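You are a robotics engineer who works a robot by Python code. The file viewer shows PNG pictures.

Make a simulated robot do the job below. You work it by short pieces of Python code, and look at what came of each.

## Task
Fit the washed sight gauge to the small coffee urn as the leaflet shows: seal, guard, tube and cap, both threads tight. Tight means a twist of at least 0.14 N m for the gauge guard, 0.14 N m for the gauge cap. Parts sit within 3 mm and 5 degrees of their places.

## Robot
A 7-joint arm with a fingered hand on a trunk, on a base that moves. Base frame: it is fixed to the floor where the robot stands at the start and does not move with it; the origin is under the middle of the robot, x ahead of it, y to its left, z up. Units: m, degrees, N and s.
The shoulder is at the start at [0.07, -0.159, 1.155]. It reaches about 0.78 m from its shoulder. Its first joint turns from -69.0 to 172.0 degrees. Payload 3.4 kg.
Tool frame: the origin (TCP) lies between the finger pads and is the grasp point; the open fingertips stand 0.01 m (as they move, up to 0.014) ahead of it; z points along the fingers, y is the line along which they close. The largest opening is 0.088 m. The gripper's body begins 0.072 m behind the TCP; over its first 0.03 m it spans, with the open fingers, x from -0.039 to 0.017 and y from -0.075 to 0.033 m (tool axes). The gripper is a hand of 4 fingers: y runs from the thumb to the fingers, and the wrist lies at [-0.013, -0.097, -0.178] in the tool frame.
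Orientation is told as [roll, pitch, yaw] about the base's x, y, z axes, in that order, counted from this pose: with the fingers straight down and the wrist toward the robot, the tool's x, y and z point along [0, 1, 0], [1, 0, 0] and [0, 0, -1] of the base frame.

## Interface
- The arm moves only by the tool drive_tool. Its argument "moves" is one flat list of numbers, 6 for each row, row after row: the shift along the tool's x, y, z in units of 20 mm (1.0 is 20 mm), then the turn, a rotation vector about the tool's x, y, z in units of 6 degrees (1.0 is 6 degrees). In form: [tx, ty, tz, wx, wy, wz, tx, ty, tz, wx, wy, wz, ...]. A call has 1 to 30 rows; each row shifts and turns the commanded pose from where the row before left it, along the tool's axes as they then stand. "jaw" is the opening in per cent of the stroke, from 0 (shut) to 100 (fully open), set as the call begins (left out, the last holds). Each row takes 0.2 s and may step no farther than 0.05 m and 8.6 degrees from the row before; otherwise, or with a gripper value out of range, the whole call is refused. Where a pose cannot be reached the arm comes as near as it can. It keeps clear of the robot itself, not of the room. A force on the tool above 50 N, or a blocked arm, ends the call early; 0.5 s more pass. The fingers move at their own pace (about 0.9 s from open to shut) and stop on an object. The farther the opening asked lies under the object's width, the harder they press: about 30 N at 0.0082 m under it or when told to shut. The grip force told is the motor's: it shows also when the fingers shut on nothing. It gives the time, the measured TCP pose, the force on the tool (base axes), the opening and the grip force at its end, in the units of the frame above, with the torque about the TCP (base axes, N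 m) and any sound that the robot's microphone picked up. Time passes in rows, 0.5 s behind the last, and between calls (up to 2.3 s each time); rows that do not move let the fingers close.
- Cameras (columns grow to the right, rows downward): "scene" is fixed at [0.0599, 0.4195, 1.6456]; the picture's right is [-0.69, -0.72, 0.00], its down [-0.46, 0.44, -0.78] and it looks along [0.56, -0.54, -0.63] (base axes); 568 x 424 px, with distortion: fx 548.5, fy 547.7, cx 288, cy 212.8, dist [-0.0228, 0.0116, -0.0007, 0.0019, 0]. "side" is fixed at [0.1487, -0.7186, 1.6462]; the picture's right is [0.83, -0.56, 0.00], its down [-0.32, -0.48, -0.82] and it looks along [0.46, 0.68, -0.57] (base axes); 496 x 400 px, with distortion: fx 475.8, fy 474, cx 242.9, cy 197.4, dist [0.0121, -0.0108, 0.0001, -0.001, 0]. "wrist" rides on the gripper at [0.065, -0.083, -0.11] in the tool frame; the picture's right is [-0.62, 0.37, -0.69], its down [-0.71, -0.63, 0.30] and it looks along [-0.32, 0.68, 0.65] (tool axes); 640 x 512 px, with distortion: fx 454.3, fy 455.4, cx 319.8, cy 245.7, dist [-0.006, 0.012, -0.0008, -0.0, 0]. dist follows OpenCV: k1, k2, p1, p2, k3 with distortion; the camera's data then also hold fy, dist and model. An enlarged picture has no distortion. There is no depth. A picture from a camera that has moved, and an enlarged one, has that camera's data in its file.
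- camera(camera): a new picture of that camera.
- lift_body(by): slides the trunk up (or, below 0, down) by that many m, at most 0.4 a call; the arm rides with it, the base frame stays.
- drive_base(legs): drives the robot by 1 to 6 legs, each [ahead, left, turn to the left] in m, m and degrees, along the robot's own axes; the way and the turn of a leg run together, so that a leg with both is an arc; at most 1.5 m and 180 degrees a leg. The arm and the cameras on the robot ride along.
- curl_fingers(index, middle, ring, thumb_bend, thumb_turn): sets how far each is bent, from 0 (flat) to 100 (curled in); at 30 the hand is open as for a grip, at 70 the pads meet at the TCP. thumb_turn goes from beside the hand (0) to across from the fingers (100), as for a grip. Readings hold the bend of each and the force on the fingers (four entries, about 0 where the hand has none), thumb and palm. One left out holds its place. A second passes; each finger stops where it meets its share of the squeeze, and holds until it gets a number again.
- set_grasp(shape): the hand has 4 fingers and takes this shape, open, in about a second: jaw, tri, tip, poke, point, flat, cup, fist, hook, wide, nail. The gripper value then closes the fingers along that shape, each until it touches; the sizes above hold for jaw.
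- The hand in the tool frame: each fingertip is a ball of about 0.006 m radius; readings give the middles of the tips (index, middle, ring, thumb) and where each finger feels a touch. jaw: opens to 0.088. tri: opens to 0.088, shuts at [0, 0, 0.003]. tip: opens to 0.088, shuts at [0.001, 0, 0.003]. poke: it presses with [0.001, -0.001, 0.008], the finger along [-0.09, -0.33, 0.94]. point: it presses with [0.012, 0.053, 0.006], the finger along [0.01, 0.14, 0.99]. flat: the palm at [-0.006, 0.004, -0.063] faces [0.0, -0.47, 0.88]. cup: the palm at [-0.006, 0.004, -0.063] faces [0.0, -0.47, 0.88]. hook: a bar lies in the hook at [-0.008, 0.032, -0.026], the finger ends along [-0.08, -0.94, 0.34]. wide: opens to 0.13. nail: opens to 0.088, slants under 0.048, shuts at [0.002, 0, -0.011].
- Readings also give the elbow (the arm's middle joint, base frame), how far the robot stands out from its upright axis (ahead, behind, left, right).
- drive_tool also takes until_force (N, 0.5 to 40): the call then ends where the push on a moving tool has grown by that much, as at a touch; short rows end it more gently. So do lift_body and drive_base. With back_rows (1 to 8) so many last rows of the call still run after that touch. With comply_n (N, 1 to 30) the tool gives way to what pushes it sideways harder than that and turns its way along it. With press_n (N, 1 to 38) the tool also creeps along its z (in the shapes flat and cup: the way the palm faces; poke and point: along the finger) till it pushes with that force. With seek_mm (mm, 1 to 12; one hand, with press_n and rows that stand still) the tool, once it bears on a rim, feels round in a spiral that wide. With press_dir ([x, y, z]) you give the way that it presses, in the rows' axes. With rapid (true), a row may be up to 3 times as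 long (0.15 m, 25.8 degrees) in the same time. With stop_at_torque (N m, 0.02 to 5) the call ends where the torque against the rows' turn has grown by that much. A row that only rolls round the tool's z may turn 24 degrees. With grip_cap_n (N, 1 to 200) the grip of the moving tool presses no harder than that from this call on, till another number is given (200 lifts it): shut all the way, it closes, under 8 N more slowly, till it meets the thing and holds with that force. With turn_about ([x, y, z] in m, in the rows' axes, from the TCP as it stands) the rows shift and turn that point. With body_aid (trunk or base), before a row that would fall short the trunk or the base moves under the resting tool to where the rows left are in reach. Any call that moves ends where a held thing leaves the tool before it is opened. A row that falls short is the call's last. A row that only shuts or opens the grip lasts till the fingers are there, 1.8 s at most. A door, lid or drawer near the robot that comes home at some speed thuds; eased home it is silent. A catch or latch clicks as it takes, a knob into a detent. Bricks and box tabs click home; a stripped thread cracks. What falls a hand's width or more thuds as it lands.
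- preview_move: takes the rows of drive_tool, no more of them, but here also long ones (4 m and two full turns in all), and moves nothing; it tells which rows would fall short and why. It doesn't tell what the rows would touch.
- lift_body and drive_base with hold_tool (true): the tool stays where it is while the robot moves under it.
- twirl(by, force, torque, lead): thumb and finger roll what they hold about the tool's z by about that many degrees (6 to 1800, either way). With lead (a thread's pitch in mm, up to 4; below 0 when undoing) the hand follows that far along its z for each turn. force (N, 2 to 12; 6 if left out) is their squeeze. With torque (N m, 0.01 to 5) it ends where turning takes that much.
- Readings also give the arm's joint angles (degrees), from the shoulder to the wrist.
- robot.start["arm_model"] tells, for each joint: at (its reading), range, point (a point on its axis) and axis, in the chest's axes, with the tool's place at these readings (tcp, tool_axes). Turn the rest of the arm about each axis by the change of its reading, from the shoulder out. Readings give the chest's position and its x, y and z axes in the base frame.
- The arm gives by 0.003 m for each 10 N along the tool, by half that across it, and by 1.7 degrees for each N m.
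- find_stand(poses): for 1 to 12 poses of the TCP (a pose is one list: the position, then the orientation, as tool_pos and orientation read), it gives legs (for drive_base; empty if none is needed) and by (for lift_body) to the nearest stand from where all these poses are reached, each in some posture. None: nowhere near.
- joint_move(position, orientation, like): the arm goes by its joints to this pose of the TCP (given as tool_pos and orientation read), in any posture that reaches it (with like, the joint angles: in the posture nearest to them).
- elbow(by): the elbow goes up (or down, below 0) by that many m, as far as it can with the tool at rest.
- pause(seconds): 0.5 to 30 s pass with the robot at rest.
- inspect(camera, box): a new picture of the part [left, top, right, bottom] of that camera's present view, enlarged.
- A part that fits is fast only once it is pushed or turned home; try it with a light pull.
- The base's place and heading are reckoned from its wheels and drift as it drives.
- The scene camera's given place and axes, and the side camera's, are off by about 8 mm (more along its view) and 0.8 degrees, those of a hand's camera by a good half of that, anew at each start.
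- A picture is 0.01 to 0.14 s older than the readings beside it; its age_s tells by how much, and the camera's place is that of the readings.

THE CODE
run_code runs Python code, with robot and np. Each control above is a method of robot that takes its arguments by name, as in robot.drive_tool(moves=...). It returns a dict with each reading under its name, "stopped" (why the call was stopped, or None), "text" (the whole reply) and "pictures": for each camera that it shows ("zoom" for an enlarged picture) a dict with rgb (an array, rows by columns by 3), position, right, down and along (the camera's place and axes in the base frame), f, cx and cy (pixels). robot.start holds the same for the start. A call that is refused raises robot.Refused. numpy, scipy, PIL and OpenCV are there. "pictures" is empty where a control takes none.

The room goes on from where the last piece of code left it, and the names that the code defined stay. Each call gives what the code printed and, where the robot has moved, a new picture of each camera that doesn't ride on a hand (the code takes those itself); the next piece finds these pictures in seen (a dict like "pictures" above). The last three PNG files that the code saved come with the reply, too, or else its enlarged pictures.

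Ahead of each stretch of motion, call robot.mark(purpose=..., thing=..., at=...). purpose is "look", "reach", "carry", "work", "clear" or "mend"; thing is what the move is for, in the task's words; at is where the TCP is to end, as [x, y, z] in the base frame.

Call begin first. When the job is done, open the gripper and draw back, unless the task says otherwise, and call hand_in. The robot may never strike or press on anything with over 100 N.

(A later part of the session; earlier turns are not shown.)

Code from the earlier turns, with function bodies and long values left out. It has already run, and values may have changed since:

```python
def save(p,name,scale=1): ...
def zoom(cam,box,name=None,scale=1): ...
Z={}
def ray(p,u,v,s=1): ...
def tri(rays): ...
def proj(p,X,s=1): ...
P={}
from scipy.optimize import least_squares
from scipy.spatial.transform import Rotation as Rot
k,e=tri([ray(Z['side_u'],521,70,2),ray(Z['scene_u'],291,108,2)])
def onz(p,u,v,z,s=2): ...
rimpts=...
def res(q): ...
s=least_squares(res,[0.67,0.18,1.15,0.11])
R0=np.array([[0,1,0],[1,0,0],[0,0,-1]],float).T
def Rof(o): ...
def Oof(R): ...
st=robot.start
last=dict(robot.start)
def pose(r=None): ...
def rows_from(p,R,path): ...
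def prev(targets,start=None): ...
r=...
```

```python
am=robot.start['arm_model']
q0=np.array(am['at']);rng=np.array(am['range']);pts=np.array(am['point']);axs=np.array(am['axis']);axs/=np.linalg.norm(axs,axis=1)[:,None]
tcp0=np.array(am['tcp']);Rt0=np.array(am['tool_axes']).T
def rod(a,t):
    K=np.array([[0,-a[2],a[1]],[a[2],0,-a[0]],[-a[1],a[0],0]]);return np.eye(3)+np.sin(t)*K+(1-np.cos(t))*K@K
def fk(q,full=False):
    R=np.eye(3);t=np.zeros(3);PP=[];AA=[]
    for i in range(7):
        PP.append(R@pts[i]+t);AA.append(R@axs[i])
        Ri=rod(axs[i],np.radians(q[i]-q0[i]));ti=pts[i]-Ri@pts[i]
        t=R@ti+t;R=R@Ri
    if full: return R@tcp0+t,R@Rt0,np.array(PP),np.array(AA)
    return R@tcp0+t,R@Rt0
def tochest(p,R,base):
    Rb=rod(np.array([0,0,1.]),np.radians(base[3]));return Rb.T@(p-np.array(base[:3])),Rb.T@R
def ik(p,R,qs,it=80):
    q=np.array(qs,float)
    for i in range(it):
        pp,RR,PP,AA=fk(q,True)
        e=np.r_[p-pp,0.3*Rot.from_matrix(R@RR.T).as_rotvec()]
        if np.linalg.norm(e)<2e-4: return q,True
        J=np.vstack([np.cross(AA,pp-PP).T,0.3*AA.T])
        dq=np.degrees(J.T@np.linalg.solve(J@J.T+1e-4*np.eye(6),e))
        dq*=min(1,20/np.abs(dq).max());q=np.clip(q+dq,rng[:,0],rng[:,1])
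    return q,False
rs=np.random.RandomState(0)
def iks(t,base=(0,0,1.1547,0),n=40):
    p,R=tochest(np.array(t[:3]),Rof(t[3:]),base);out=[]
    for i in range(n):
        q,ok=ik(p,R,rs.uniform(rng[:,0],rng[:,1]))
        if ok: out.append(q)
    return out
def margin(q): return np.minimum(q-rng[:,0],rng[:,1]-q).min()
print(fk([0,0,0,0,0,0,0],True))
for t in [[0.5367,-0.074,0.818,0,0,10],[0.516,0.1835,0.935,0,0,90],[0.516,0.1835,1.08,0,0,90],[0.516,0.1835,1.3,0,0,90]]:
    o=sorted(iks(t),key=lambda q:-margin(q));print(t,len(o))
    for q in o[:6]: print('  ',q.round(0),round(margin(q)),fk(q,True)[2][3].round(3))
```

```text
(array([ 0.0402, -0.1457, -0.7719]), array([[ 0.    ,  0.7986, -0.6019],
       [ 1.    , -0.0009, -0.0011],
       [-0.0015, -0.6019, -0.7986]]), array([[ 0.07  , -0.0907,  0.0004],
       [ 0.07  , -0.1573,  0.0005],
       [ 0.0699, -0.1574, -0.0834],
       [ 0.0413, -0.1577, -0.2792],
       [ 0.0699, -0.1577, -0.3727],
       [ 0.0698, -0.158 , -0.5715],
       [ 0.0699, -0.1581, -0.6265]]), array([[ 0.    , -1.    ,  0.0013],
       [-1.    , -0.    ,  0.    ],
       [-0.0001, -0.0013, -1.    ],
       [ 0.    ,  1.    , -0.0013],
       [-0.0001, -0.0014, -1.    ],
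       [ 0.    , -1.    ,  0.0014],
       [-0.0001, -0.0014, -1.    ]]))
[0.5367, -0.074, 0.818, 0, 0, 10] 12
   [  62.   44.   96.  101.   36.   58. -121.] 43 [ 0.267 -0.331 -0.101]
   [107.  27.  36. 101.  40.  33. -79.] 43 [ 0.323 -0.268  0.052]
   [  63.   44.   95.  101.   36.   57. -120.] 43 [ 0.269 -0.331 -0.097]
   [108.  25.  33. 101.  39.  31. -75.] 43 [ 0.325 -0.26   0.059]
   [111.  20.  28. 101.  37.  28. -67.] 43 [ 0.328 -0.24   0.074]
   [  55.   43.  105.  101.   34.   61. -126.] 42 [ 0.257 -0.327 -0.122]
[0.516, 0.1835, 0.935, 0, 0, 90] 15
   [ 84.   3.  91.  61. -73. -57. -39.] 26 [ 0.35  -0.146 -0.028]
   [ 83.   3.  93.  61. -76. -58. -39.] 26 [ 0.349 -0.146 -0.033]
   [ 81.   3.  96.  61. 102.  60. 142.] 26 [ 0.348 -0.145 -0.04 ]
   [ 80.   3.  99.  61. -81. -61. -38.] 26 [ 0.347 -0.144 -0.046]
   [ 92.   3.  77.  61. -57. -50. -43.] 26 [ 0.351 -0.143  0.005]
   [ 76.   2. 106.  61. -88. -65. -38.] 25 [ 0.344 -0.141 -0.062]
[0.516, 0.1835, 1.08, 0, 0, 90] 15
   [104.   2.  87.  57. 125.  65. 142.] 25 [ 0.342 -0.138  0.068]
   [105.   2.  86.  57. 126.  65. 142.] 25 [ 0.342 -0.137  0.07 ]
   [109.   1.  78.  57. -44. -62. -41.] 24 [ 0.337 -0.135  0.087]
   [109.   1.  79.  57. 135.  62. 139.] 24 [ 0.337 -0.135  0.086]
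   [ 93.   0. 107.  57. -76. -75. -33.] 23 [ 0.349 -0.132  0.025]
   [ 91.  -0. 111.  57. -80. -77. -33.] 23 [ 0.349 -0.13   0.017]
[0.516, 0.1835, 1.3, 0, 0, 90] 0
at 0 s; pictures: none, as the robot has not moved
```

```python
def Ryt(yaw,tilt=0):
    # yaw about base z; tilt about the pinch axis, the body leaning to tool +x
    return Rof([0,0,yaw])@Rot.from_rotvec([0,-np.radians(tilt),0]).as_matrix()
print(Ryt(90,12)@np.array([0,0,-0.1]))
qm=(rng[:,0]+rng[:,1])/2;qw=(rng[:,1]-rng[:,0])/2
def ik_soft(p,R,qs,it=60):
    q=np.array(qs,float)
    for i in range(it):
        pp,RR,PP,AA=fk(q,True)
        e=np.r_[p-pp,0.3*Rot.from_matrix(R@RR.T).as_rotvec()]
        J=np.vstack([np.cross(AA,pp-PP).T,0.3*AA.T])
        Jp=J.T@np.linalg.inv(J@J.T+1e-5*np.eye(6))
        g=-((q-qm)/qw)**3*8 if i<it-10 else np.zeros(7)
        dq=np.degrees(Jp@e)+(np.eye(7)-Jp@J)@g
        dq*=min(1,10/np.abs(dq).max());q=np.clip(q+dq,rng[:,0],rng[:,1])
    return q,np.linalg.norm(e)
keys=[('above',[0.5,-0.074,1.0],10,12),('seal',[0.5367,-0.074,0.818],10,12),('mid',[0.49,0.05,0.95],50,12),('sock',[0.516,0.1835,0.935],95,12),('mid',[0.49,0.0,1.03],60,0),('guard',[0.545,-0.2525,0.97],40,0),('mid',[0.52,0,1.15],50,0),('gplace',[0.516,0.1835,1.12],70,0),('gplace',[0.516,0.1835,1.08],70,0),('gplace',[0.516,0.1835,1.08],10,0),('tube',[0.54,-0.193,0.99],30,0),('tubeup',[0.516,0.1835,1.3],40,0),('tubeup',[0.516,0.1835,1.3],60,0),('tubeup',[0.516,0.1835,1.3],70,15),('cap',[0.532,-0.138,0.83],30,0)]
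for base in [(0,0,1.1547,0),(0,0,1.215,0),(0.05,0.1,1.1547,0)]:
    q=np.array([107,27,36,101,-140,-33,101.]);print(base)
    for n,p,y,t in keys:
        q,e=ik_soft(*tochest(np.array(p),Ryt(y,t),base),q);print(' ',n,q.round(0),round(e,4),round(margin(q)),(fk(q,True)[2][3]+base[:3]).round(3))
```

```text
[-0.0208  0.      0.0978]
(0, 0, 1.1547, 0)
  above [ 131.   34.   49.  118. -110.  -58.   74.] 0.0 26 [ 0.267 -0.298  1.299]
  seal [ 101.   26.   45.  100. -137.  -50.   89.] 0.0 27 [ 0.329 -0.263  1.185]
  mid [ 115.   26.   58.  111. -115.  -39.   47.] 0.0 33 [ 0.315 -0.258  1.25 ]
  sock [ 99.   5.  68.  72. -57. -37. -46.] 0.0 28 [ 0.349 -0.155  1.19 ]
  mid [123.  39.  59. 106. -64. -39.  -5.] 0.0 38 [ 0.273 -0.314  1.27 ]
  guard [115.  66.  56.  91. -64. -45. -27.] 0.0 53 [ 0.2   -0.402  1.199]
  mid [129.  35.  69.  92. -60. -55.   2.] 0.0 41 [ 0.267 -0.295  1.301]
  gplace [120.   3.  72.  66. -48. -53. -15.] 0.0 26 [ 0.318 -0.147  1.286]
  gplace [117.   4.  70.  70. -50. -48. -14.] 0.0 27 [ 0.325 -0.151  1.274]
  gplace [128.  -6.  64.  78. -81. -59.  73.] 0.0 17 [ 0.295 -0.104  1.315]
  tube [121.  62.  54. 102. -82. -42.   7.] 0.0 42 [ 0.21  -0.393  1.219]
  tubeup [136. -13.  71.  31. -46. -77.   7.] 0.0 10 [ 0.261 -0.067  1.34 ]
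  tubeup [132. -18.  66.  15. -29. -84. -20.] 0.0037 5 [ 0.269 -0.044  1.318]
  tubeup [137. -10.  71.  36. -39. -73. -27.] 0.0 13 [ 0.262 -0.08   1.345]
  cap [119.  20.   9.  99. -51.  11.   5.] 0.0 43 [ 0.314 -0.249  1.26 ]
(0, 0, 1.215, 0)
  above [ 122.   33.   46.  118. -122.  -56.   83.] 0.0 26 [ 0.289 -0.292  1.329]
  seal [  91.   24.   45.   92. -145.  -48.   93.] 0.0 19 [ 0.335 -0.251  1.199]
  mid [ 103.   26.   59.  109. -128.  -40.   52.] 0.0 35 [ 0.329 -0.257  1.262]
  sock [ 92.   3.  65.  69. -59. -32. -49.] 0.0 26 [ 0.351 -0.146  1.215]
  mid [121.  35.  49. 106. -66. -27.  -5.] 0.0 38 [ 0.285 -0.301  1.325]
  guard [111.  63.  49.  89. -59. -34. -32.] 0.0 55 [ 0.214 -0.396  1.251]
  mid [126.  36.  64.  98. -65. -47.   4.] 0.0 44 [ 0.273 -0.301  1.347]
  gplace [115.   5.  70.  72. -53. -46. -13.] 0.0 28 [ 0.33  -0.153  1.323]
  gplace [112.   5.  67.  74. -55. -41. -13.] 0.0 28 [ 0.335 -0.153  1.309]
  gplace [123.  -7.  60.  81. -89. -55.  80.] 0.0 16 [ 0.309 -0.1    1.352]
  tube [122.  56.  40. 101. -82. -28.   8.] 0.0 43 [ 0.226 -0.38   1.286]
  tubeup [134.  -3.  73.  55. -55. -66.  18.] 0.0 20 [ 0.277 -0.113  1.401]
  tubeup [130.  -4.  74.  48. -42. -68.  -9.] 0.0 19 [ 0.287 -0.11   1.388]
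  tubeup [133.  -1.  75.  57. -50. -62. -17.] 0.0 22 [ 0.28  -0.122  1.399]
  cap [  83.   49.   60.   92. -125.  -22.   40.] 0.0 39 [ 0.27  -0.351  1.178]
(0.05, 0.1, 1.1547, 0)
  above [ 132.   65.   49.  133. -118.  -66.   59.] 0.0 11 [ 0.234 -0.302  1.232]
  seal [  95.   55.   52.  115. -150.  -53.   77.] 0.0 14 [ 0.301 -0.272  1.155]
  mid [ 112.   53.   60.  130. -120.  -46.   36.] 0.0 14 [ 0.299 -0.267  1.212]
  sock [107.  26.  62. 101. -64. -30. -40.] 0.0 43 [ 0.375 -0.158  1.218]
  mid [121.  65.  64. 119. -70. -50. -12.] 0.0 25 [ 0.247 -0.3    1.219]
  guard [112.  82.  64.  89. -63. -56. -41.] 0.0 55 [ 0.186 -0.33   1.168]
  mid [129.  58.  75. 106. -64. -64.  -2.] 0.0 38 [ 0.26  -0.278  1.258]
  gplace [124.  27.  73.  96. -55. -51.  -9.] 0.0 46 [ 0.34  -0.162  1.295]
  gplace [122.  28.  70.  99. -58. -45.  -8.] 0.0 45 [ 0.346 -0.163  1.285]
  gplace [134.  16.  64. 108. -90. -59.  82.] 0.0 36 [ 0.326 -0.111  1.339]
  tube [117.  83.  64. 105. -80. -53. -11.] 0.0 39 [ 0.18  -0.332  1.171]
  tubeup [142.  17.  79.  74. -55. -73.  19.] 0.0 28 [ 0.295 -0.113  1.368]
  tubeup [139.  17.  78.  68. -43. -73.  -6.] 0.0 31 [ 0.305 -0.112  1.36 ]
  tubeup [141.  19.  80.  75. -51. -69. -15.] 0.0 29 [ 0.298 -0.12   1.364]
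  cap [ 107.   69.   41.  106. -101.  -20.   11.] 0.0 38 [ 0.237 -0.312  1.169]
at 0 s; pictures: none, as the robot has not moved
```

```python
LOG=[]
def upd(r,show=True):
    global last
    last=r
    if show: print(r['text'])
    return r
tgt=np.array([0.50,-0.07,1.07]);Rt=Ryt(10,12)
qt,e=ik_soft(*tochest(tgt,Rt,(0,0,1.1547,0)),[131,34,49,118,-110,-58,74]);print(qt,e)
for s_ in np.linspace(0,1,9):
    pp,RR,PP,AA=fk(q0+(qt-q0)*s_,True);print((pp+[0,0,1.1547]).round(3),(PP[5]+[0,0,1.1547]).round(3),(PP[3]+[0,0,1.1547]).round(3))
robot.mark(purpose='reach',thing='seal',at=[0.5367,-0.074,0.824])
upd(robot.set_grasp(shape='tip'))
Z['h0']=zoom('side',[110,280,270,400],'a.png',2)
w0=robot.camera(camera='wrist')['pictures']['wrist'];save(w0,'b.png')
W=[(dict(last),zoom('wrist',[0,0,200,180],'c.png',2))]
```

```text
[134.4197  37.1995  57.1476 115.051  -99.3515 -64.8273  63.8239] 2.721862535386162e-16
[ 0.269 -0.436  1.224] [ 0.173 -0.448  1.402] [ 0.157 -0.155  1.422]
[ 0.351 -0.44   1.145] [ 0.264 -0.449  1.328] [ 0.181 -0.18   1.412]
[ 0.421 -0.41   1.068] [ 0.338 -0.417  1.252] [ 0.202 -0.202  1.399]
[ 0.475 -0.354  1.005] [ 0.39  -0.36   1.189] [ 0.22  -0.221  1.384]
[ 0.51  -0.282  0.966] [ 0.422 -0.288  1.148] [ 0.234 -0.239  1.369]
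[ 0.528 -0.206  0.955] [ 0.436 -0.211  1.135] [ 0.244 -0.255  1.353]
[ 0.531 -0.14   0.972] [ 0.435 -0.142  1.151] [ 0.25  -0.272  1.338]
[ 0.521 -0.092  1.013] [ 0.423 -0.091  1.19 ] [ 0.252 -0.289  1.324]
[ 0.5  -0.07  1.07] [ 0.4   -0.063  1.247] [ 0.25  -0.307  1.31 ]
time_s: 0.9
tool_pos: [0.2695, -0.4379, 1.224]
orientation: [0.2, 0.0, -0.1]
contact_force: [-0.1, 0.6, 0.1]
moment: [0.01, 0.02, -0.01]
grip_width: 0.0878
grasp_force: 0.0
shape: tip
bend: [31.0, 90.0, 93.0, 30.0, 97.0]
finger forces: [0.0, 0.0, 0.0, 0.0, 0.0, 0.1]
fingertips: [[0.0009, 0.0485, 0.0019], [-0.007, -0.0025, -0.0345], [-0.0206, -0.0062, -0.0433], [0.0005, -0.0501, 0.0008]]
joint angles: [162.3, -6.2, -85.9, 104.6, -124.3, 81.9, 85.4]
elbow: [0.1578, -0.1566, 1.4233]
trunk travel left (down, up): [-0.777, 0.063]
robot x, y, heading: [0.0023, 0.0024, 0.3]
stands out: [0.326, 0.225, 0.225, 0.49]
chest position: [-0.0006, -0.0013, 1.1547]
chest axes: [[1.0, 0.0, 0.0001], [0.0, 1.0, 0.0013], [-0.0001, -0.0013, 1.0]]
at 1 s; pictures: scene, side, a.png, b.png, c.png
```

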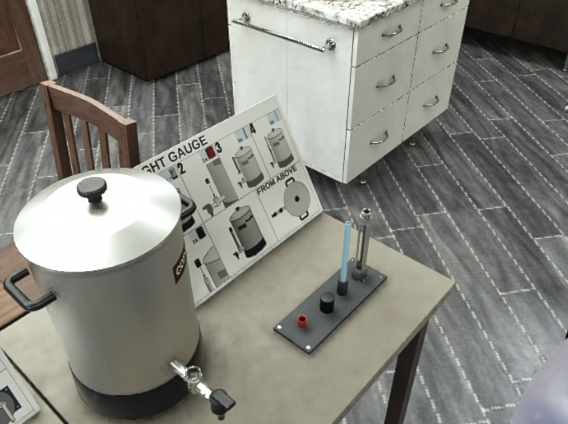

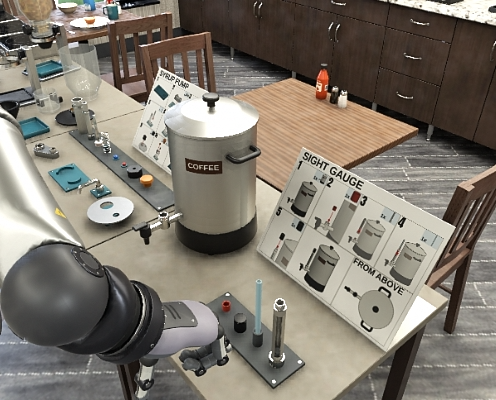

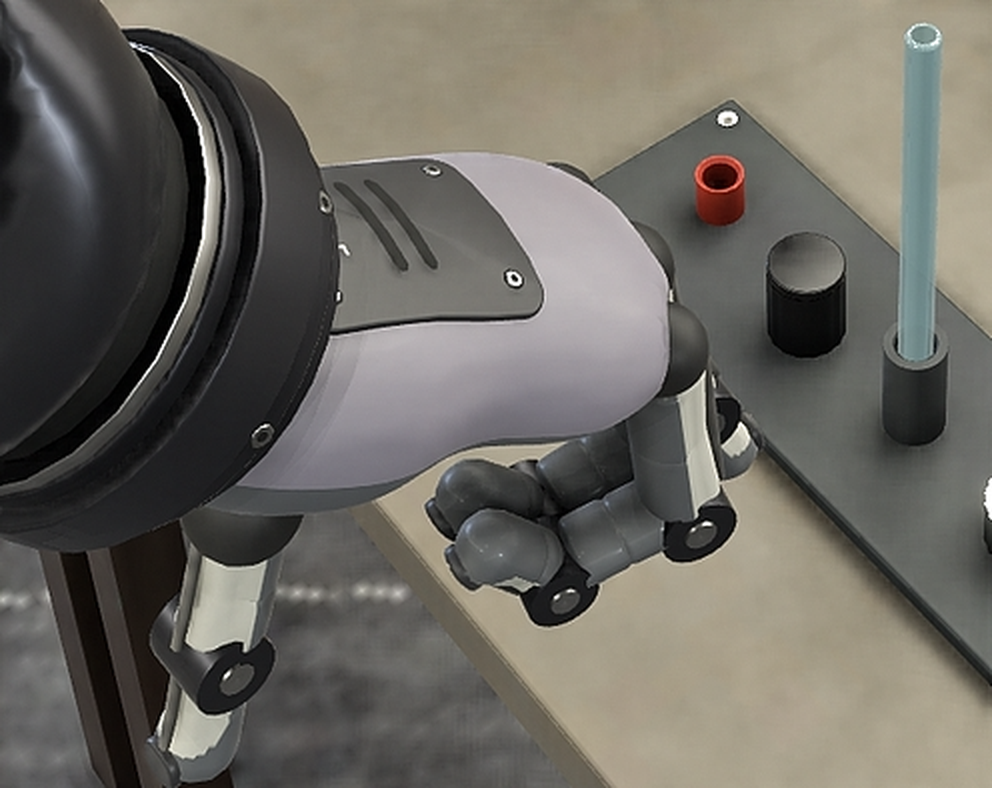

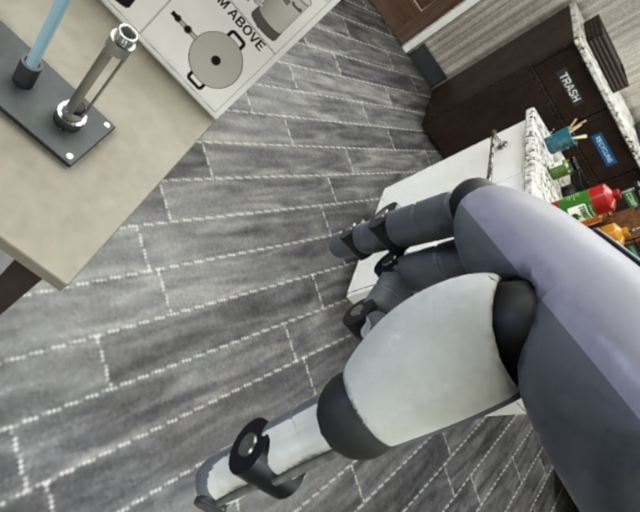

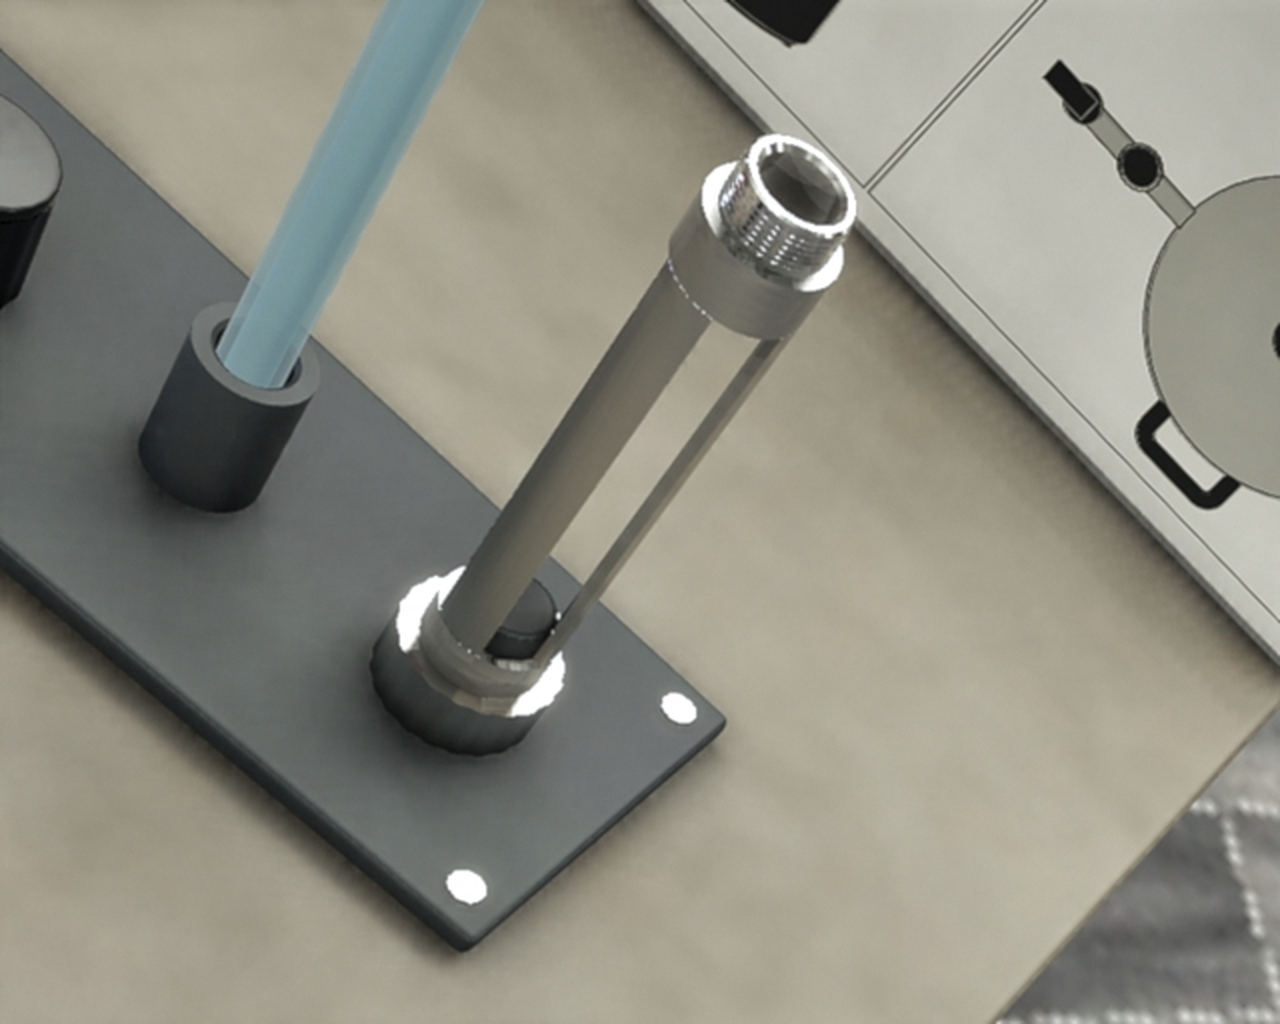

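```python
p,R=pose()
def ontoolx(z,u,v,x,pR,s=2):
    o,d=ray(z,u,v,s);p,R=pR;o=R.T@(o-p);d=R.T@d;return o+d*(x-o[0])/d[0]
for n,u,v,x in [('ringDIP',565,598,-0.028),('ringPIP',706,534,-0.031),('ringtip',492,540,-0.0206),('midtip',475,490,-0.007),('thumbIP',237,678,-0.007),('thumbtip',205,755,0.0)]:
    print(n,ontoolx(Z['h0'],u,v,x,(p,R)))
for t in last['fingertips']: print(proj(Z['h0'],p+R@np.array(t),2)[0])
qc=np.array(last['joint angles'])
for tgt in [[0.45,-0.07,1.2],[0.42,-0.05,1.15],[0.45,-0.07,1.25],[0.40,-0.07,1.1],[0.48,-0.05,1.2]]:
  for yaw in [10,30]:
    qt,e=ik_soft(*tochest(np.array(tgt),Ryt(yaw,12),(0,0,1.1547,0)),[134,37,57,115,-99,-65,64])
    pa=np.array([fk(qc+(qt-qc)*s_)[0]+[0,0,1.1547] for s_ in np.linspace(0,1,21)])
    dm=min(np.linalg.norm(pa-P['tube'],axis=1).min(),np.linalg.norm(pa-P['guard'],axis=1).min())
    print(tgt,yaw,qt.round(0),round(e,4),'minz',pa[:,2].min().round(3),'maxx',pa[:,0].max().round(3),'d',dm.round(3))
```

```text
ringDIP [-0.028   0.0009 -0.0244]
ringPIP [-0.031   0.0246 -0.0255]
ringtip [-0.0206 -0.007  -0.0364]
midtip [-0.007  -0.0031 -0.0303]
thumbIP [-0.007  -0.0454 -0.016 ]
thumbtip [ 0.     -0.0508  0.009 ]
[728.8225 435.1433]
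[476.346  471.6493]
[493.7273 509.2314]
[201.4588 720.4492]
[0.45, -0.07, 1.2] 10 [144.  41.  71. 111. -83. -81.  53.] 0.0 minz 1.023 maxx 0.563 d 0.038
[0.45, -0.07, 1.2] 30 [140.  48.  76. 113. -80. -74.  32.] 0.0 minz 1.001 maxx 0.556 d 0.019
[0.42, -0.05, 1.15] 10 [142.  40.  71. 123. -87. -80.  65.] 0.0 minz 0.983 maxx 0.52 d 0.026
[0.42, -0.05, 1.15] 30 [137.  49.  76. 125. -86. -72.  44.] 0.0 minz 0.962 maxx 0.506 d 0.049
[0.45, -0.07, 1.25] 10 [148.  38.  73. 103. -78. -85.  47.] 0.0 minz 1.068 maxx 0.593 d 0.091
[0.45, -0.07, 1.25] 30 [143.  44.  78. 104. -74. -79.  27.] 0.0 minz 1.044 maxx 0.589 d 0.068
[0.4, -0.07, 1.1] 10 [139.  47.  69. 134. -95. -79.  71.] 0.0 minz 0.938 maxx 0.468 d 0.091
[0.4, -0.07, 1.1] 30 [133.  56.  74. 135. -95. -71.  48.] 0.0 minz 0.92 maxx 0.453 d 0.112
[0.48, -0.05, 1.2] 10 [144.  34.  68. 104. -82. -77.  52.] 0.0 minz 1.046 maxx 0.588 d 0.068
[0.48, -0.05, 1.2] 30 [139.  41.  73. 105. -80. -71.  31.] 0.0 minz 1.02 maxx 0.58 d 0.041
at 1 s; pictures: none, as the robot has not moved
```

```python
outl=[]
for tgt in [[0.47,-0.08,1.12],[0.47,-0.12,1.15],[0.5,-0.07,1.15],[0.45,-0.15,1.12],[0.5,-0.15,1.12]]:
  for yaw in [0,10]:
    for q3 in [-10,0,10,20,30,45]:
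        qt,ok=ik(*tochest(np.array(tgt),Ryt(yaw,12),(0,0,1.1547,0)),[145,q3*0.6,q3,115,-110,-45,85])
        if not ok: continue
        pa=np.array([fk(qc+(qt-qc)*s_)[0]+[0,0,1.1547] for s_ in np.linspace(0,1,21)])
        dm=min(np.linalg.norm(pa-P['tube'],axis=1).min(),np.linalg.norm(pa-P['guard'],axis=1).min())
        print(tgt,yaw,qt.round(0),'minz',pa[:,2].min().round(3),'maxx',pa[:,0].max().round(3),'d',dm.round(3),(fk(qt,True)[2][3]+[0,0,1.1547]).round(2))
```

```text
[0.47, -0.08, 1.12] 0 [169.  10.  26. 117. -62. -41.  60.] minz 1.117 maxx 0.55 d 0.126 [ 0.15 -0.19  1.42]
[0.47, -0.08, 1.12] 0 [167.  14.  30. 117. -67. -45.  63.] minz 1.107 maxx 0.549 d 0.113 [ 0.16 -0.21  1.42]
[0.47, -0.08, 1.12] 0 [164.  18.  33. 117. -71. -49.  65.] minz 1.092 maxx 0.548 d 0.099 [ 0.17 -0.23  1.41]
[0.47, -0.08, 1.12] 0 [161.  23.  37. 117. -76. -54.  67.] minz 1.073 maxx 0.546 d 0.083 [ 0.18 -0.25  1.4 ]
[0.47, -0.08, 1.12] 0 [156.  28.  44. 117. -81. -61.  68.] minz 1.047 maxx 0.544 d 0.057 [ 0.19 -0.27  1.38]
[0.47, -0.08, 1.12] 10 [170.  14.  26. 118. -62. -36.  50.] minz 1.113 maxx 0.544 d 0.12 [ 0.14 -0.21  1.42]
[0.47, -0.08, 1.12] 10 [168.  18.  29. 118. -67. -40.  53.] minz 1.101 maxx 0.543 d 0.107 [ 0.15 -0.23  1.41]
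[0.47, -0.08, 1.12] 10 [166.  22.  31. 118. -71. -43.  55.] minz 1.088 maxx 0.542 d 0.095 [ 0.16 -0.25  1.41]
[0.47, -0.08, 1.12] 10 [162.  26.  36. 118. -76. -49.  57.] minz 1.067 maxx 0.54 d 0.078 [ 0.17 -0.27  1.39]
[0.47, -0.08, 1.12] 10 [157.  32.  43. 118. -82. -56.  59.] minz 1.039 maxx 0.538 d 0.051 [ 0.19 -0.29  1.37]
[0.47, -0.12, 1.15] 0 [170.  23.  28. 116. -67. -50.  54.] minz 1.117 maxx 0.545 d 0.13 [ 0.14 -0.25  1.41]
[0.47, -0.12, 1.15] 0 [170.  24.  29. 116. -68. -51.  55.] minz 1.114 maxx 0.545 d 0.128 [ 0.14 -0.26  1.41]
[0.47, -0.12, 1.15] 0 [167.  28.  33. 116. -72. -55.  57.] minz 1.096 maxx 0.545 d 0.112 [ 0.15 -0.27  1.4 ]
[0.47, -0.12, 1.15] 0 [161.  35.  41. 116. -79. -63.  59.] minz 1.064 maxx 0.545 d 0.081 [ 0.17 -0.3   1.38]
[0.47, -0.12, 1.15] 10 [170.  28.  28. 117. -68. -47.  44.] minz 1.105 maxx 0.541 d 0.12 [ 0.14 -0.28  1.4 ]
[0.47, -0.12, 1.15] 10 [170.  28.  28. 117. -68. -47.  44.] minz 1.105 maxx 0.541 d 0.12 [ 0.14 -0.28  1.4 ]
[0.47, -0.12, 1.15] 10 [170.  28.  28. 117. -68. -47.  44.] minz 1.105 maxx 0.541 d 0.12 [ 0.14 -0.28  1.4 ]
[0.47, -0.12, 1.15] 10 [168.  32.  32. 117. -72. -51.  46.] minz 1.089 maxx 0.541 d 0.106 [ 0.15 -0.29  1.39]
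[0.47, -0.12, 1.15] 10 [162.  39.  40. 117. -78. -58.  48.] minz 1.058 maxx 0.541 d 0.075 [ 0.16 -0.32  1.37]
[0.5, -0.07, 1.15] 0 [168.   5.  25. 106. -50. -43.  48.] minz 1.15 maxx 0.582 d 0.167 [ 0.16 -0.17  1.42]
[0.5, -0.07, 1.15] 0 [166.   9.  28. 106. -56. -46.  52.] minz 1.147 maxx 0.582 d 0.158 [ 0.16 -0.19  1.42]
[0.5, -0.07, 1.15] 0 [163.  13.  32. 106. -62. -50.  55.] minz 1.136 maxx 0.582 d 0.146 [ 0.17 -0.21  1.41]
[0.5, -0.07, 1.15] 0 [161.  17.  35. 106. -66. -53.  57.] minz 1.122 maxx 0.582 d 0.134 [ 0.18 -0.22  1.41]
[0.5, -0.07, 1.15] 0 [158.  20.  39. 106. -70. -57.  59.] minz 1.106 maxx 0.582 d 0.121 [ 0.19 -0.23  1.4 ]
[0.5, -0.07, 1.15] 0 [154.  24.  45. 106. -76. -63.  61.] minz 1.08 maxx 0.581 d 0.1 [ 0.2  -0.25  1.38]
[0.5, -0.07, 1.15] 10 [167.  10.  26. 108. -52. -39.  39.] minz 1.148 maxx 0.578 d 0.159 [ 0.16 -0.2   1.42]
[0.5, -0.07, 1.15] 10 [166.  13.  28. 108. -56. -41.  42.] minz 1.141 maxx 0.578 d 0.15 [ 0.16 -0.21  1.42]
[0.5, -0.07, 1.15] 10 [164.  17.  32. 108. -62. -45.  45.] minz 1.128 maxx 0.577 d 0.139 [ 0.17 -0.22  1.41]
[0.5, -0.07, 1.15] 10 [161.  20.  35. 108. -66. -48.  47.] minz 1.113 maxx 0.577 d 0.126 [ 0.18 -0.24  1.4 ]
[0.5, -0.07, 1.15] 10 [159.  23.  39. 108. -70. -52.  49.] minz 1.098 maxx 0.577 d 0.114 [ 0.19 -0.25  1.39]
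[0.5, -0.07, 1.15] 10 [154.  28.  45. 108. -76. -57.  51.] minz 1.071 maxx 0.576 d 0.089 [ 0.2  -0.27  1.38]
[0.45, -0.15, 1.12] 0 [170.  34.  27. 124. -79. -53.  60.] minz 1.064 maxx 0.51 d 0.088 [ 0.14 -0.3   1.39]
[0.45, -0.15, 1.12] 0 [170.  34.  27. 124. -79. -53.  60.] minz 1.064 maxx 0.51 d 0.088 [ 0.14 -0.3   1.39]
[0.45, -0.15, 1.12] 0 [170.  34.  27. 124. -79. -53.  60.] minz 1.064 maxx 0.51 d 0.088 [ 0.14 -0.3   1.39]
[0.45, -0.15, 1.12] 0 [170.  34.  27. 124. -79. -53.  60.] minz 1.064 maxx 0.51 d 0.088 [ 0.14 -0.3   1.39]
[0.45, -0.15, 1.12] 0 [164.  42.  35. 124. -85. -62.  62.] minz 1.033 maxx 0.509 d 0.064 [ 0.15 -0.33  1.36]
[0.45, -0.15, 1.12] 10 [170.  40.  28. 125. -80. -51.  49.] minz 1.052 maxx 0.507 d 0.08 [ 0.13 -0.33  1.37]
[0.45, -0.15, 1.12] 10 [170.  40.  28. 125. -80. -51.  49.] minz 1.052 maxx 0.507 d 0.08 [ 0.13 -0.33  1.37]
[0.45, -0.15, 1.12] 10 [170.  40.  28. 125. -80. -51.  49.] minz 1.052 maxx 0.507 d 0.08 [ 0.13 -0.33  1.37]
[0.45, -0.15, 1.12] 10 [170.  40.  28. 125. -80. -51.  49.] minz 1.052 maxx 0.507 d 0.08 [ 0.13 -0.33  1.37]
[0.45, -0.15, 1.12] 10 [170.  40.  28. 125. -80. -51.  49.] minz 1.052 maxx 0.507 d 0.08 [ 0.13 -0.33  1.37]
[0.45, -0.15, 1.12] 10 [165.  46.  34. 125. -85. -57.  50.] minz 1.028 maxx 0.506 d 0.062 [ 0.15 -0.35  1.35]
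[0.5, -0.15, 1.12] 0 [169.  13.  14. 113. -58. -34.  46.] minz 1.12 maxx 0.549 d 0.127 [ 0.15 -0.21  1.42]
[0.5, -0.15, 1.12] 0 [168.  17.  17. 113. -64. -38.  49.] minz 1.115 maxx 0.548 d 0.122 [ 0.15 -0.23  1.41]
[0.5, -0.15, 1.12] 0 [166.  20.  20. 113. -68. -41.  51.] minz 1.106 maxx 0.548 d 0.116 [ 0.16 -0.24  1.41]
[0.5, -0.15, 1.12] 0 [165.  25.  23. 113. -73. -45.  54.] minz 1.092 maxx 0.547 d 0.107 [ 0.16 -0.26  1.4 ]
[0.5, -0.15, 1.12] 0 [162.  30.  28. 113. -78. -50.  56.] minz 1.073 maxx 0.547 d 0.09 [ 0.17 -0.28  1.38]
[0.5, -0.15, 1.12] 0 [157.  37.  36. 113. -84. -58.  57.] minz 1.045 maxx 0.547 d 0.063 [ 0.18 -0.31  1.36]
[0.5, -0.15, 1.12] 10 [169.  18.  15. 114. -58. -31.  35.] minz 1.116 maxx 0.546 d 0.122 [ 0.15 -0.24  1.41]
[0.5, -0.15, 1.12] 10 [168.  21.  16. 114. -62. -33.  37.] minz 1.111 maxx 0.546 d 0.119 [ 0.15 -0.25  1.41]
[0.5, -0.15, 1.12] 10 [167.  25.  19. 114. -67. -37.  40.] minz 1.1 maxx 0.545 d 0.112 [ 0.15 -0.27  1.4 ]
[0.5, -0.15, 1.12] 10 [165.  29.  23. 114. -72. -41.  42.] minz 1.086 maxx 0.545 d 0.102 [ 0.16 -0.28  1.39]
[0.5, -0.15, 1.12] 10 [163.  34.  27. 114. -77. -46.  44.] minz 1.068 maxx 0.544 d 0.086 [ 0.17 -0.3   1.38]
[0.5, -0.15, 1.12] 10 [157.  41.  36. 114. -83. -54.  46.] minz 1.038 maxx 0.544 d 0.057 [ 0.18 -0.33  1.35]
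at 1 s; pictures: none, as the robot has not moved
```

```python
tgt=np.array([0.50,-0.07,1.15]);Rt=Ryt(5,12)
qt,ok=ik(*tochest(tgt,Rt,(0,0,1.1547,0)),[161,18,35,107,-66,-51,53]);print(qt,ok)
upd(robot.joint_move(position=tgt.tolist(),orientation=Oof(Rt).tolist(),like=qt.tolist()))
w=robot.camera(camera='wrist')['pictures']['wrist'];save(w,'a.png')
```

```text
[161.2923  18.4046  35.2311 106.8154 -66.3895 -50.494   52.3412] True
time_s: 5.9
tool_pos: [0.5, -0.0687, 1.1507]
orientation: [-12.0, 0.1, 4.9]
contact_force: [-0.8, 0.0, -0.2]
moment: [-0.03, -0.01, 0.01]
grip_width: 0.0878
grasp_force: 0.1
shape: tip
bend: [30.0, 93.0, 95.0, 30.0, 97.0]
finger forces: [0.1, 0.1, 0.0, 0.0, 0.1, 0.0]
fingertips: [[0.0009, 0.0485, 0.0019], [-0.0067, -0.0033, -0.0396], [-0.0212, -0.006, -0.045], [0.0005, -0.0501, 0.0008]]
joint angles: [161.5, 17.6, 35.1, 106.4, -65.4, -50.4, 52.1]
elbow: [0.1734, -0.2252, 1.4039]
trunk travel left (down, up): [-0.777, 0.063]
robot x, y, heading: [0.0023, 0.0024, 0.3]
stands out: [0.557, 0.225, 0.226, 0.297]
chest position: [0.0, -0.0008, 1.1539]
chest axes: [[1.0, 0.0, -0.0004], [0.0, 1.0, 0.0008], [0.0004, -0.0008, 1.0]]
at 6 s; pictures: scene, side, a.png
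```

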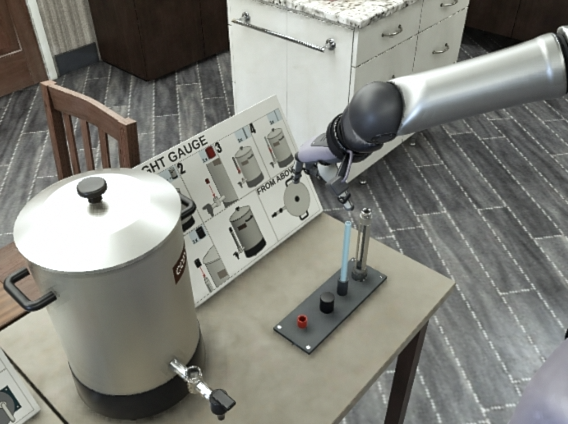

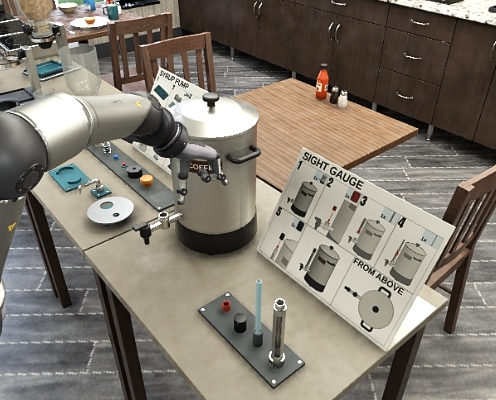

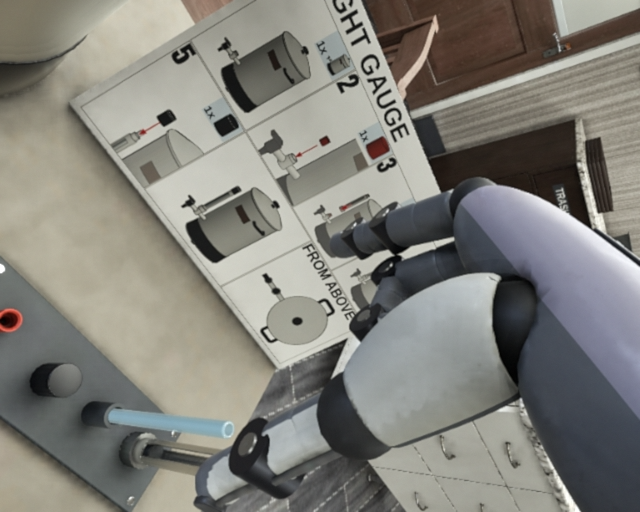

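```python
Z['w1']=zoom('wrist',[0,250,320,512],'a.png',2);PR={'w1':pose(),'w0':pose(W[0][0])};Z['w0']=W[0][1]
Z['sc1']=zoom('scene',[275,130,375,220],'b.png',2)
Z['si1']=zoom('side',[165,130,245,210],'c.png',2)
p,R=pose()
for t in last['fingertips']: print(proj(Z['sc1'],p+R@np.array(t),2)[0],proj(Z['si1'],p+R@np.array(t),2)[0])
for k in P: print(k,proj(Z['w1'],P[k],2)[0],proj(Z['w0'],P[k],2)[0])
FT={'1':[p+R@np.array(t) for t in last['fingertips']]}
```

```text
[298.4868 486.271 ] [697.9073 506.2227]
[549.1036 397.8615] [465.8302 407.145 ]
[617.4518 324.1373] [492.476  402.7001]
[780.181  725.4504] [271.7123 683.0295]
sock [-1418.3645 -1471.7382] [-2319.7925 -2647.7248]
seal [ 46.7258 268.993 ] [-331.6185 -139.1789]
cap [270.1518 507.0427] [-33.7506 118.5291]
tube [917.7351 704.5141] [ 510.3985 -200.9029]
guard [1060.2134  879.2415] [801.7491 152.6061]
holder [467.2116 649.6949] [249.7453 333.6653]
s1 [ 5.6999 65.8912] [-383.0579 -278.3134]
s3 [703.3671 719.1734] [681.827 689.579]
s4 [534.057  988.5334] [469.1642 870.1921]
lever1 [-2320.6756 -1500.076 ] [-3039.7245 -2851.1374]
at 6 s; pictures: a.png, b.png, c.png
```

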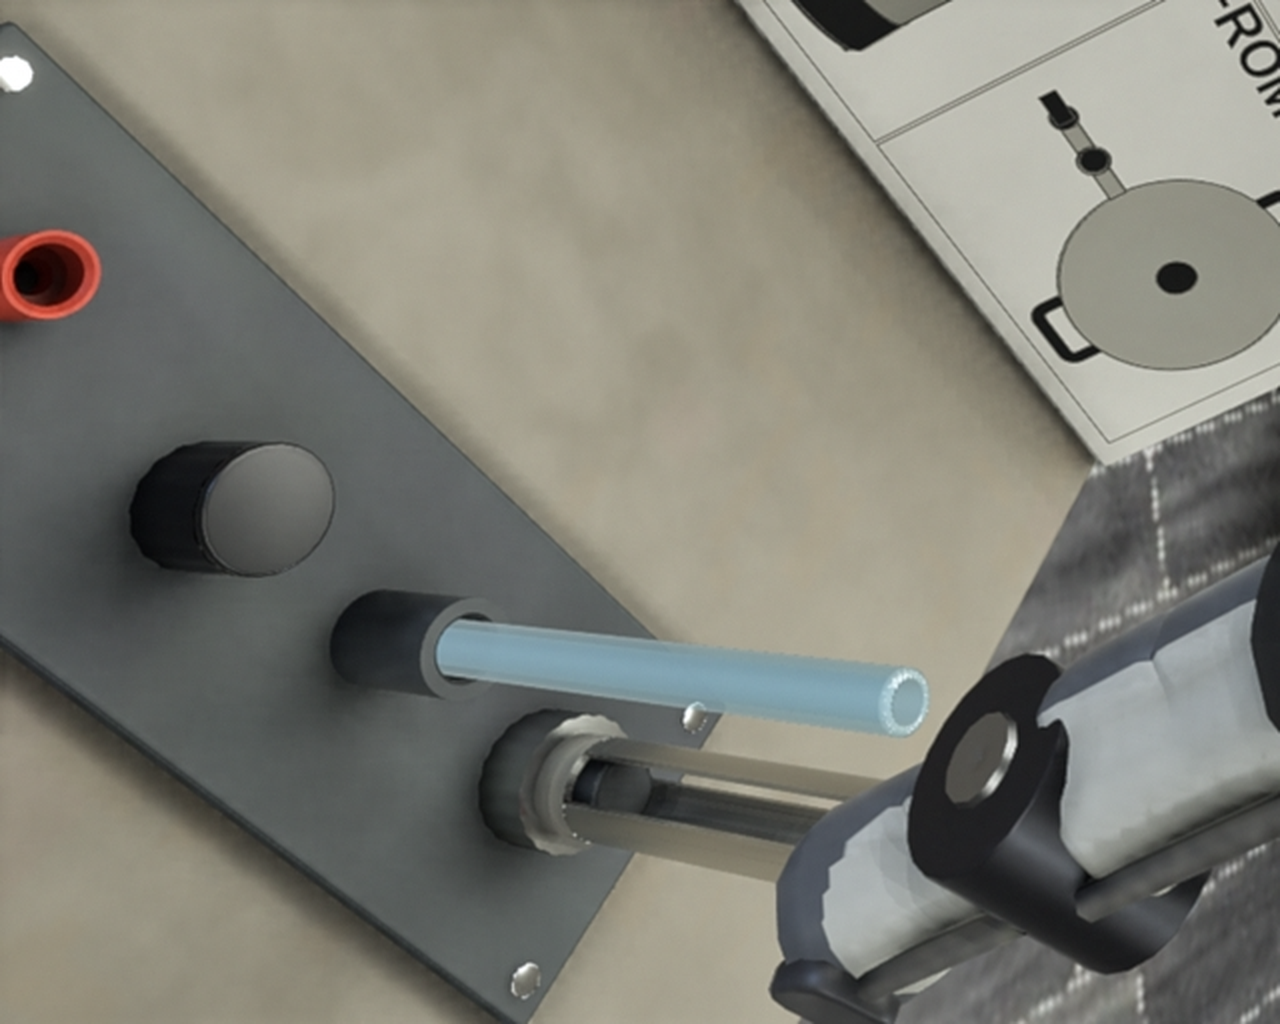

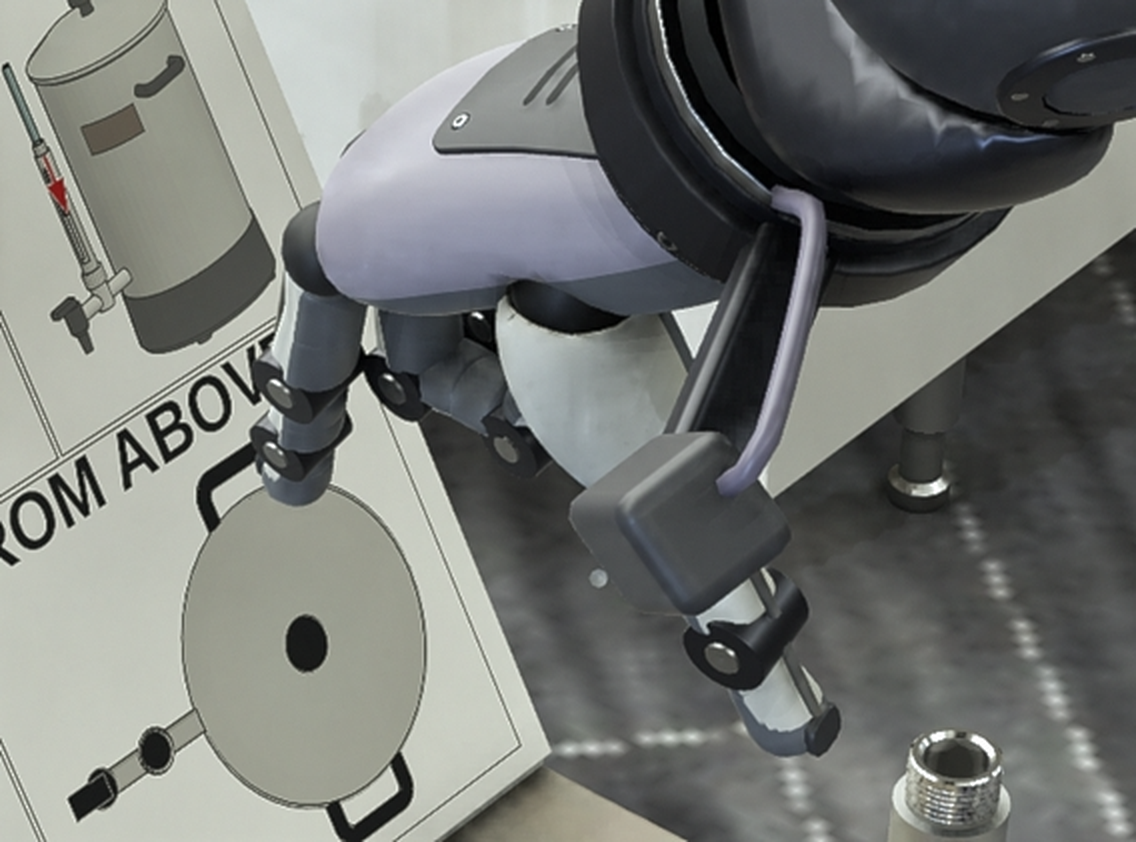

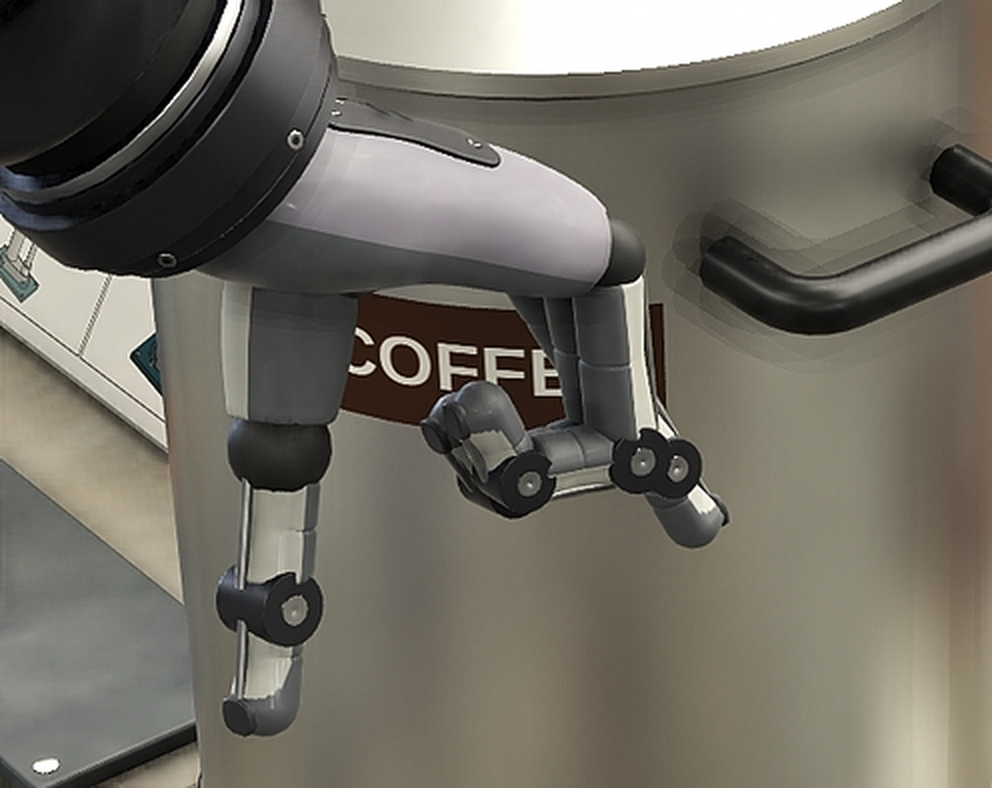

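```python
from scipy.spatial.transform import Slerp
def plan(wps,step=0.035,ang=7.0,start=None,ease=True,rnd=0.03):
    # wps: list of (position, R); corners rounded, eased ends
    p,R=start or pose()
    ps=[p]+[np.array(w[0],float) for w in wps];Rs=[R]+[w[1] for w in wps]
    cost=[max(np.linalg.norm(ps[i+1]-ps[i])/step,np.degrees(np.linalg.norm(Rot.from_matrix(Rs[i].T@Rs[i+1]).as_rotvec()))/ang,1e-3) for i in range(len(wps))]
    T=np.r_[0,np.cumsum(cost)];sl=Slerp(T,Rot.from_matrix(np.array(Rs)));ps=np.array(ps)
    def at(t):
        q=np.array([np.interp(t,T,ps[:,k]) for k in range(3)])
        for i in range(1,len(wps)):
            li=np.linalg.norm(ps[i]-ps[i-1])/cost[i-1];lo=np.linalg.norm(ps[i+1]-ps[i])/cost[i]
            h=min(cost[i-1]/2,cost[i]/2,rnd/max(li,lo,1e-6))
            if abs(t-T[i])<h:
                a=ps[i]+(ps[i-1]-ps[i])*h/cost[i-1];b=ps[i]+(ps[i+1]-ps[i])*h/cost[i];u=(t-T[i]+h)/(2*h)
                q=(1-u)**2*a+2*u*(1-u)*ps[i]+u*u*b
        return q,sl(min(max(t,0),T[-1])).as_matrix()
    if ease and T[-1]>1.5:
        n=int(np.ceil(T[-1]+1.4));v=np.ones(n);v[0]=0.5;v[-1]=0.35
        if n>3: v[-2]=0.75
    else:
        n=max(1,int(np.ceil(T[-1])));v=np.ones(n)
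    ts=np.cumsum(v)/v.sum()*T[-1]
    return rows_from(p,R,[at(t) for t in ts])
def brief(r):
    print({k:r.get(k) for k in ['time_s','stopped','tool_pos','orientation','contact_force','moment','grip_width','grasp_force','finger forces','joint angles']})
    ex=[l for l in r['text'].split('\n') if l.split(':')[0] not in ('time_s','tool_pos','orientation','contact_force','moment','grip_width','grasp_force','finger forces','joint angles','shape','bend','elbow','robot x, y, heading','stands out','chest axes','trunk travel left (down, up)')]
    print(' | '.join(ex))
def go(wps,step=0.035,ang=7.0,ease=True,hold=0,check=True,rnd=0.03,**kw):
    global last
    m=plan(wps,step,ang,ease=ease,rnd=rnd)+[0.0]*(6*hold)
    if check:
        pv=robot.preview_move(moves=m)
        if 'would fall short' in pv and pv['would fall short'] and not str(pv['would fall short']).lower().startswith('no'):
            print('NOT RUN',pv['text']);return None
    r=robot.drive_tool(moves=m,**kw);last=r;brief(r);return r
Rs=Ryt(10,12)
m=plan([([0.536,-0.073,0.89],Rs)]);print(len(m)//6,robot.preview_move(moves=m))
```

```text
9 {'stopped': None, 'text': 'every row is in reach\nfingertips at the last pose, as now bent (base frame): [[0.585, -0.065, 0.887], [0.533, -0.074, 0.929], [0.532, -0.086, 0.939], [0.487, -0.083, 0.888]]', 'every row is in reach': '', 'fingertips at the last pose, as now bent (base frame)': [[0.585, -0.065, 0.887], [0.533, -0.074, 0.929], [0.532, -0.086, 0.939], [0.487, -0.083, 0.888]], 'pictures': {}}
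at 6 s; pictures: scene, side
```

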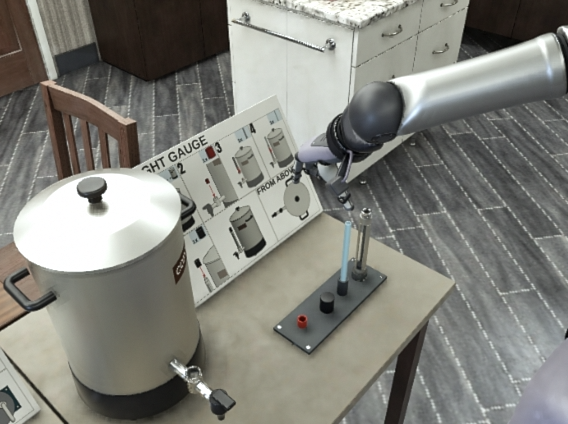

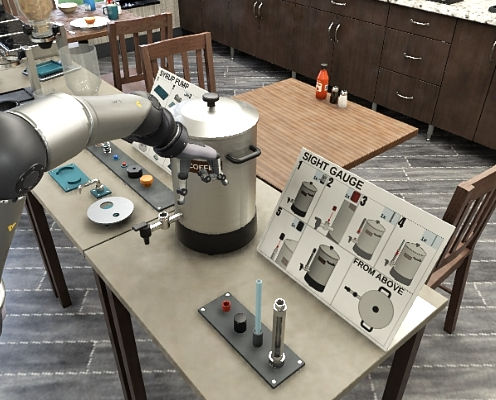

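```python
r=go([([0.536,-0.073,0.865],Rs)],jaw=40)
print(last['fingertips'])
Z['w2']=zoom('wrist',[60,150,460,470],'a.png',2);PR['w2']=pose()
p,R=pose();FT['2']=[p+R@np.array(t) for t in last['fingertips']]
Z['sc2']=zoom('scene',[260,270,360,350],'b.png',2)
Z['si2']=zoom('side',[185,255,275,335],'c.png',2)
for t in FT['2']: print(proj(Z['w2'],t,2)[0],proj(Z['sc2'],t,2)[0],proj(Z['si2'],t,2)[0])
for k in ['seal','cap','s1']: print(k,proj(Z['w2'],P[k],2)[0])
```

```text
{'time_s': 8.4, 'stopped': None, 'tool_pos': [0.5373, -0.0739, 0.8648], 'orientation': [-11.8, 0.2, 10.1], 'contact_force': [-0.5, 0.0, -0.7], 'moment': [-0.01, 0.04, 0.05], 'grip_width': 0.0322, 'grasp_force': 0.0, 'finger forces': [0.0, 0.0, 0.0, 0.0, 0.0, 0.0], 'joint angles': [123.2, 6.7, 22.2, 104.8, -127.6, -31.9, 108.0]}
fingertips: [[-0.0005, 0.0241, 0.0042], [-0.0073, -0.0036, -0.0398], [-0.0207, -0.0059, -0.0472], [0.001, -0.0242, 0.0032]] | joints allow a turn about the tool's z of: [150.0, -150.0] | chest position: [0.0016, -0.001, 1.155]
[[-0.0005, 0.0241, 0.0042], [-0.0073, -0.0036, -0.0398], [-0.0207, -0.0059, -0.0472], [0.001, -0.0242, 0.0032]]
[846.3631 422.7849] [385.7672 321.9083] [541.6568 317.0624]
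[1139.728   570.3033] [507.846  227.6945] [442.0088 231.5316]
[1295.8396  680.1058] [557.9102 153.9115] [468.91  230.898]
[654.8572 765.076 ] [601.7236 446.4151] [379.8699 419.1015]
seal [526.8348 588.1648]
cap [ 833.6686 1021.6899]
s1 [430.9337 249.6822]
at 8 s; pictures: scene, side, a.png, b.png, c.png
```

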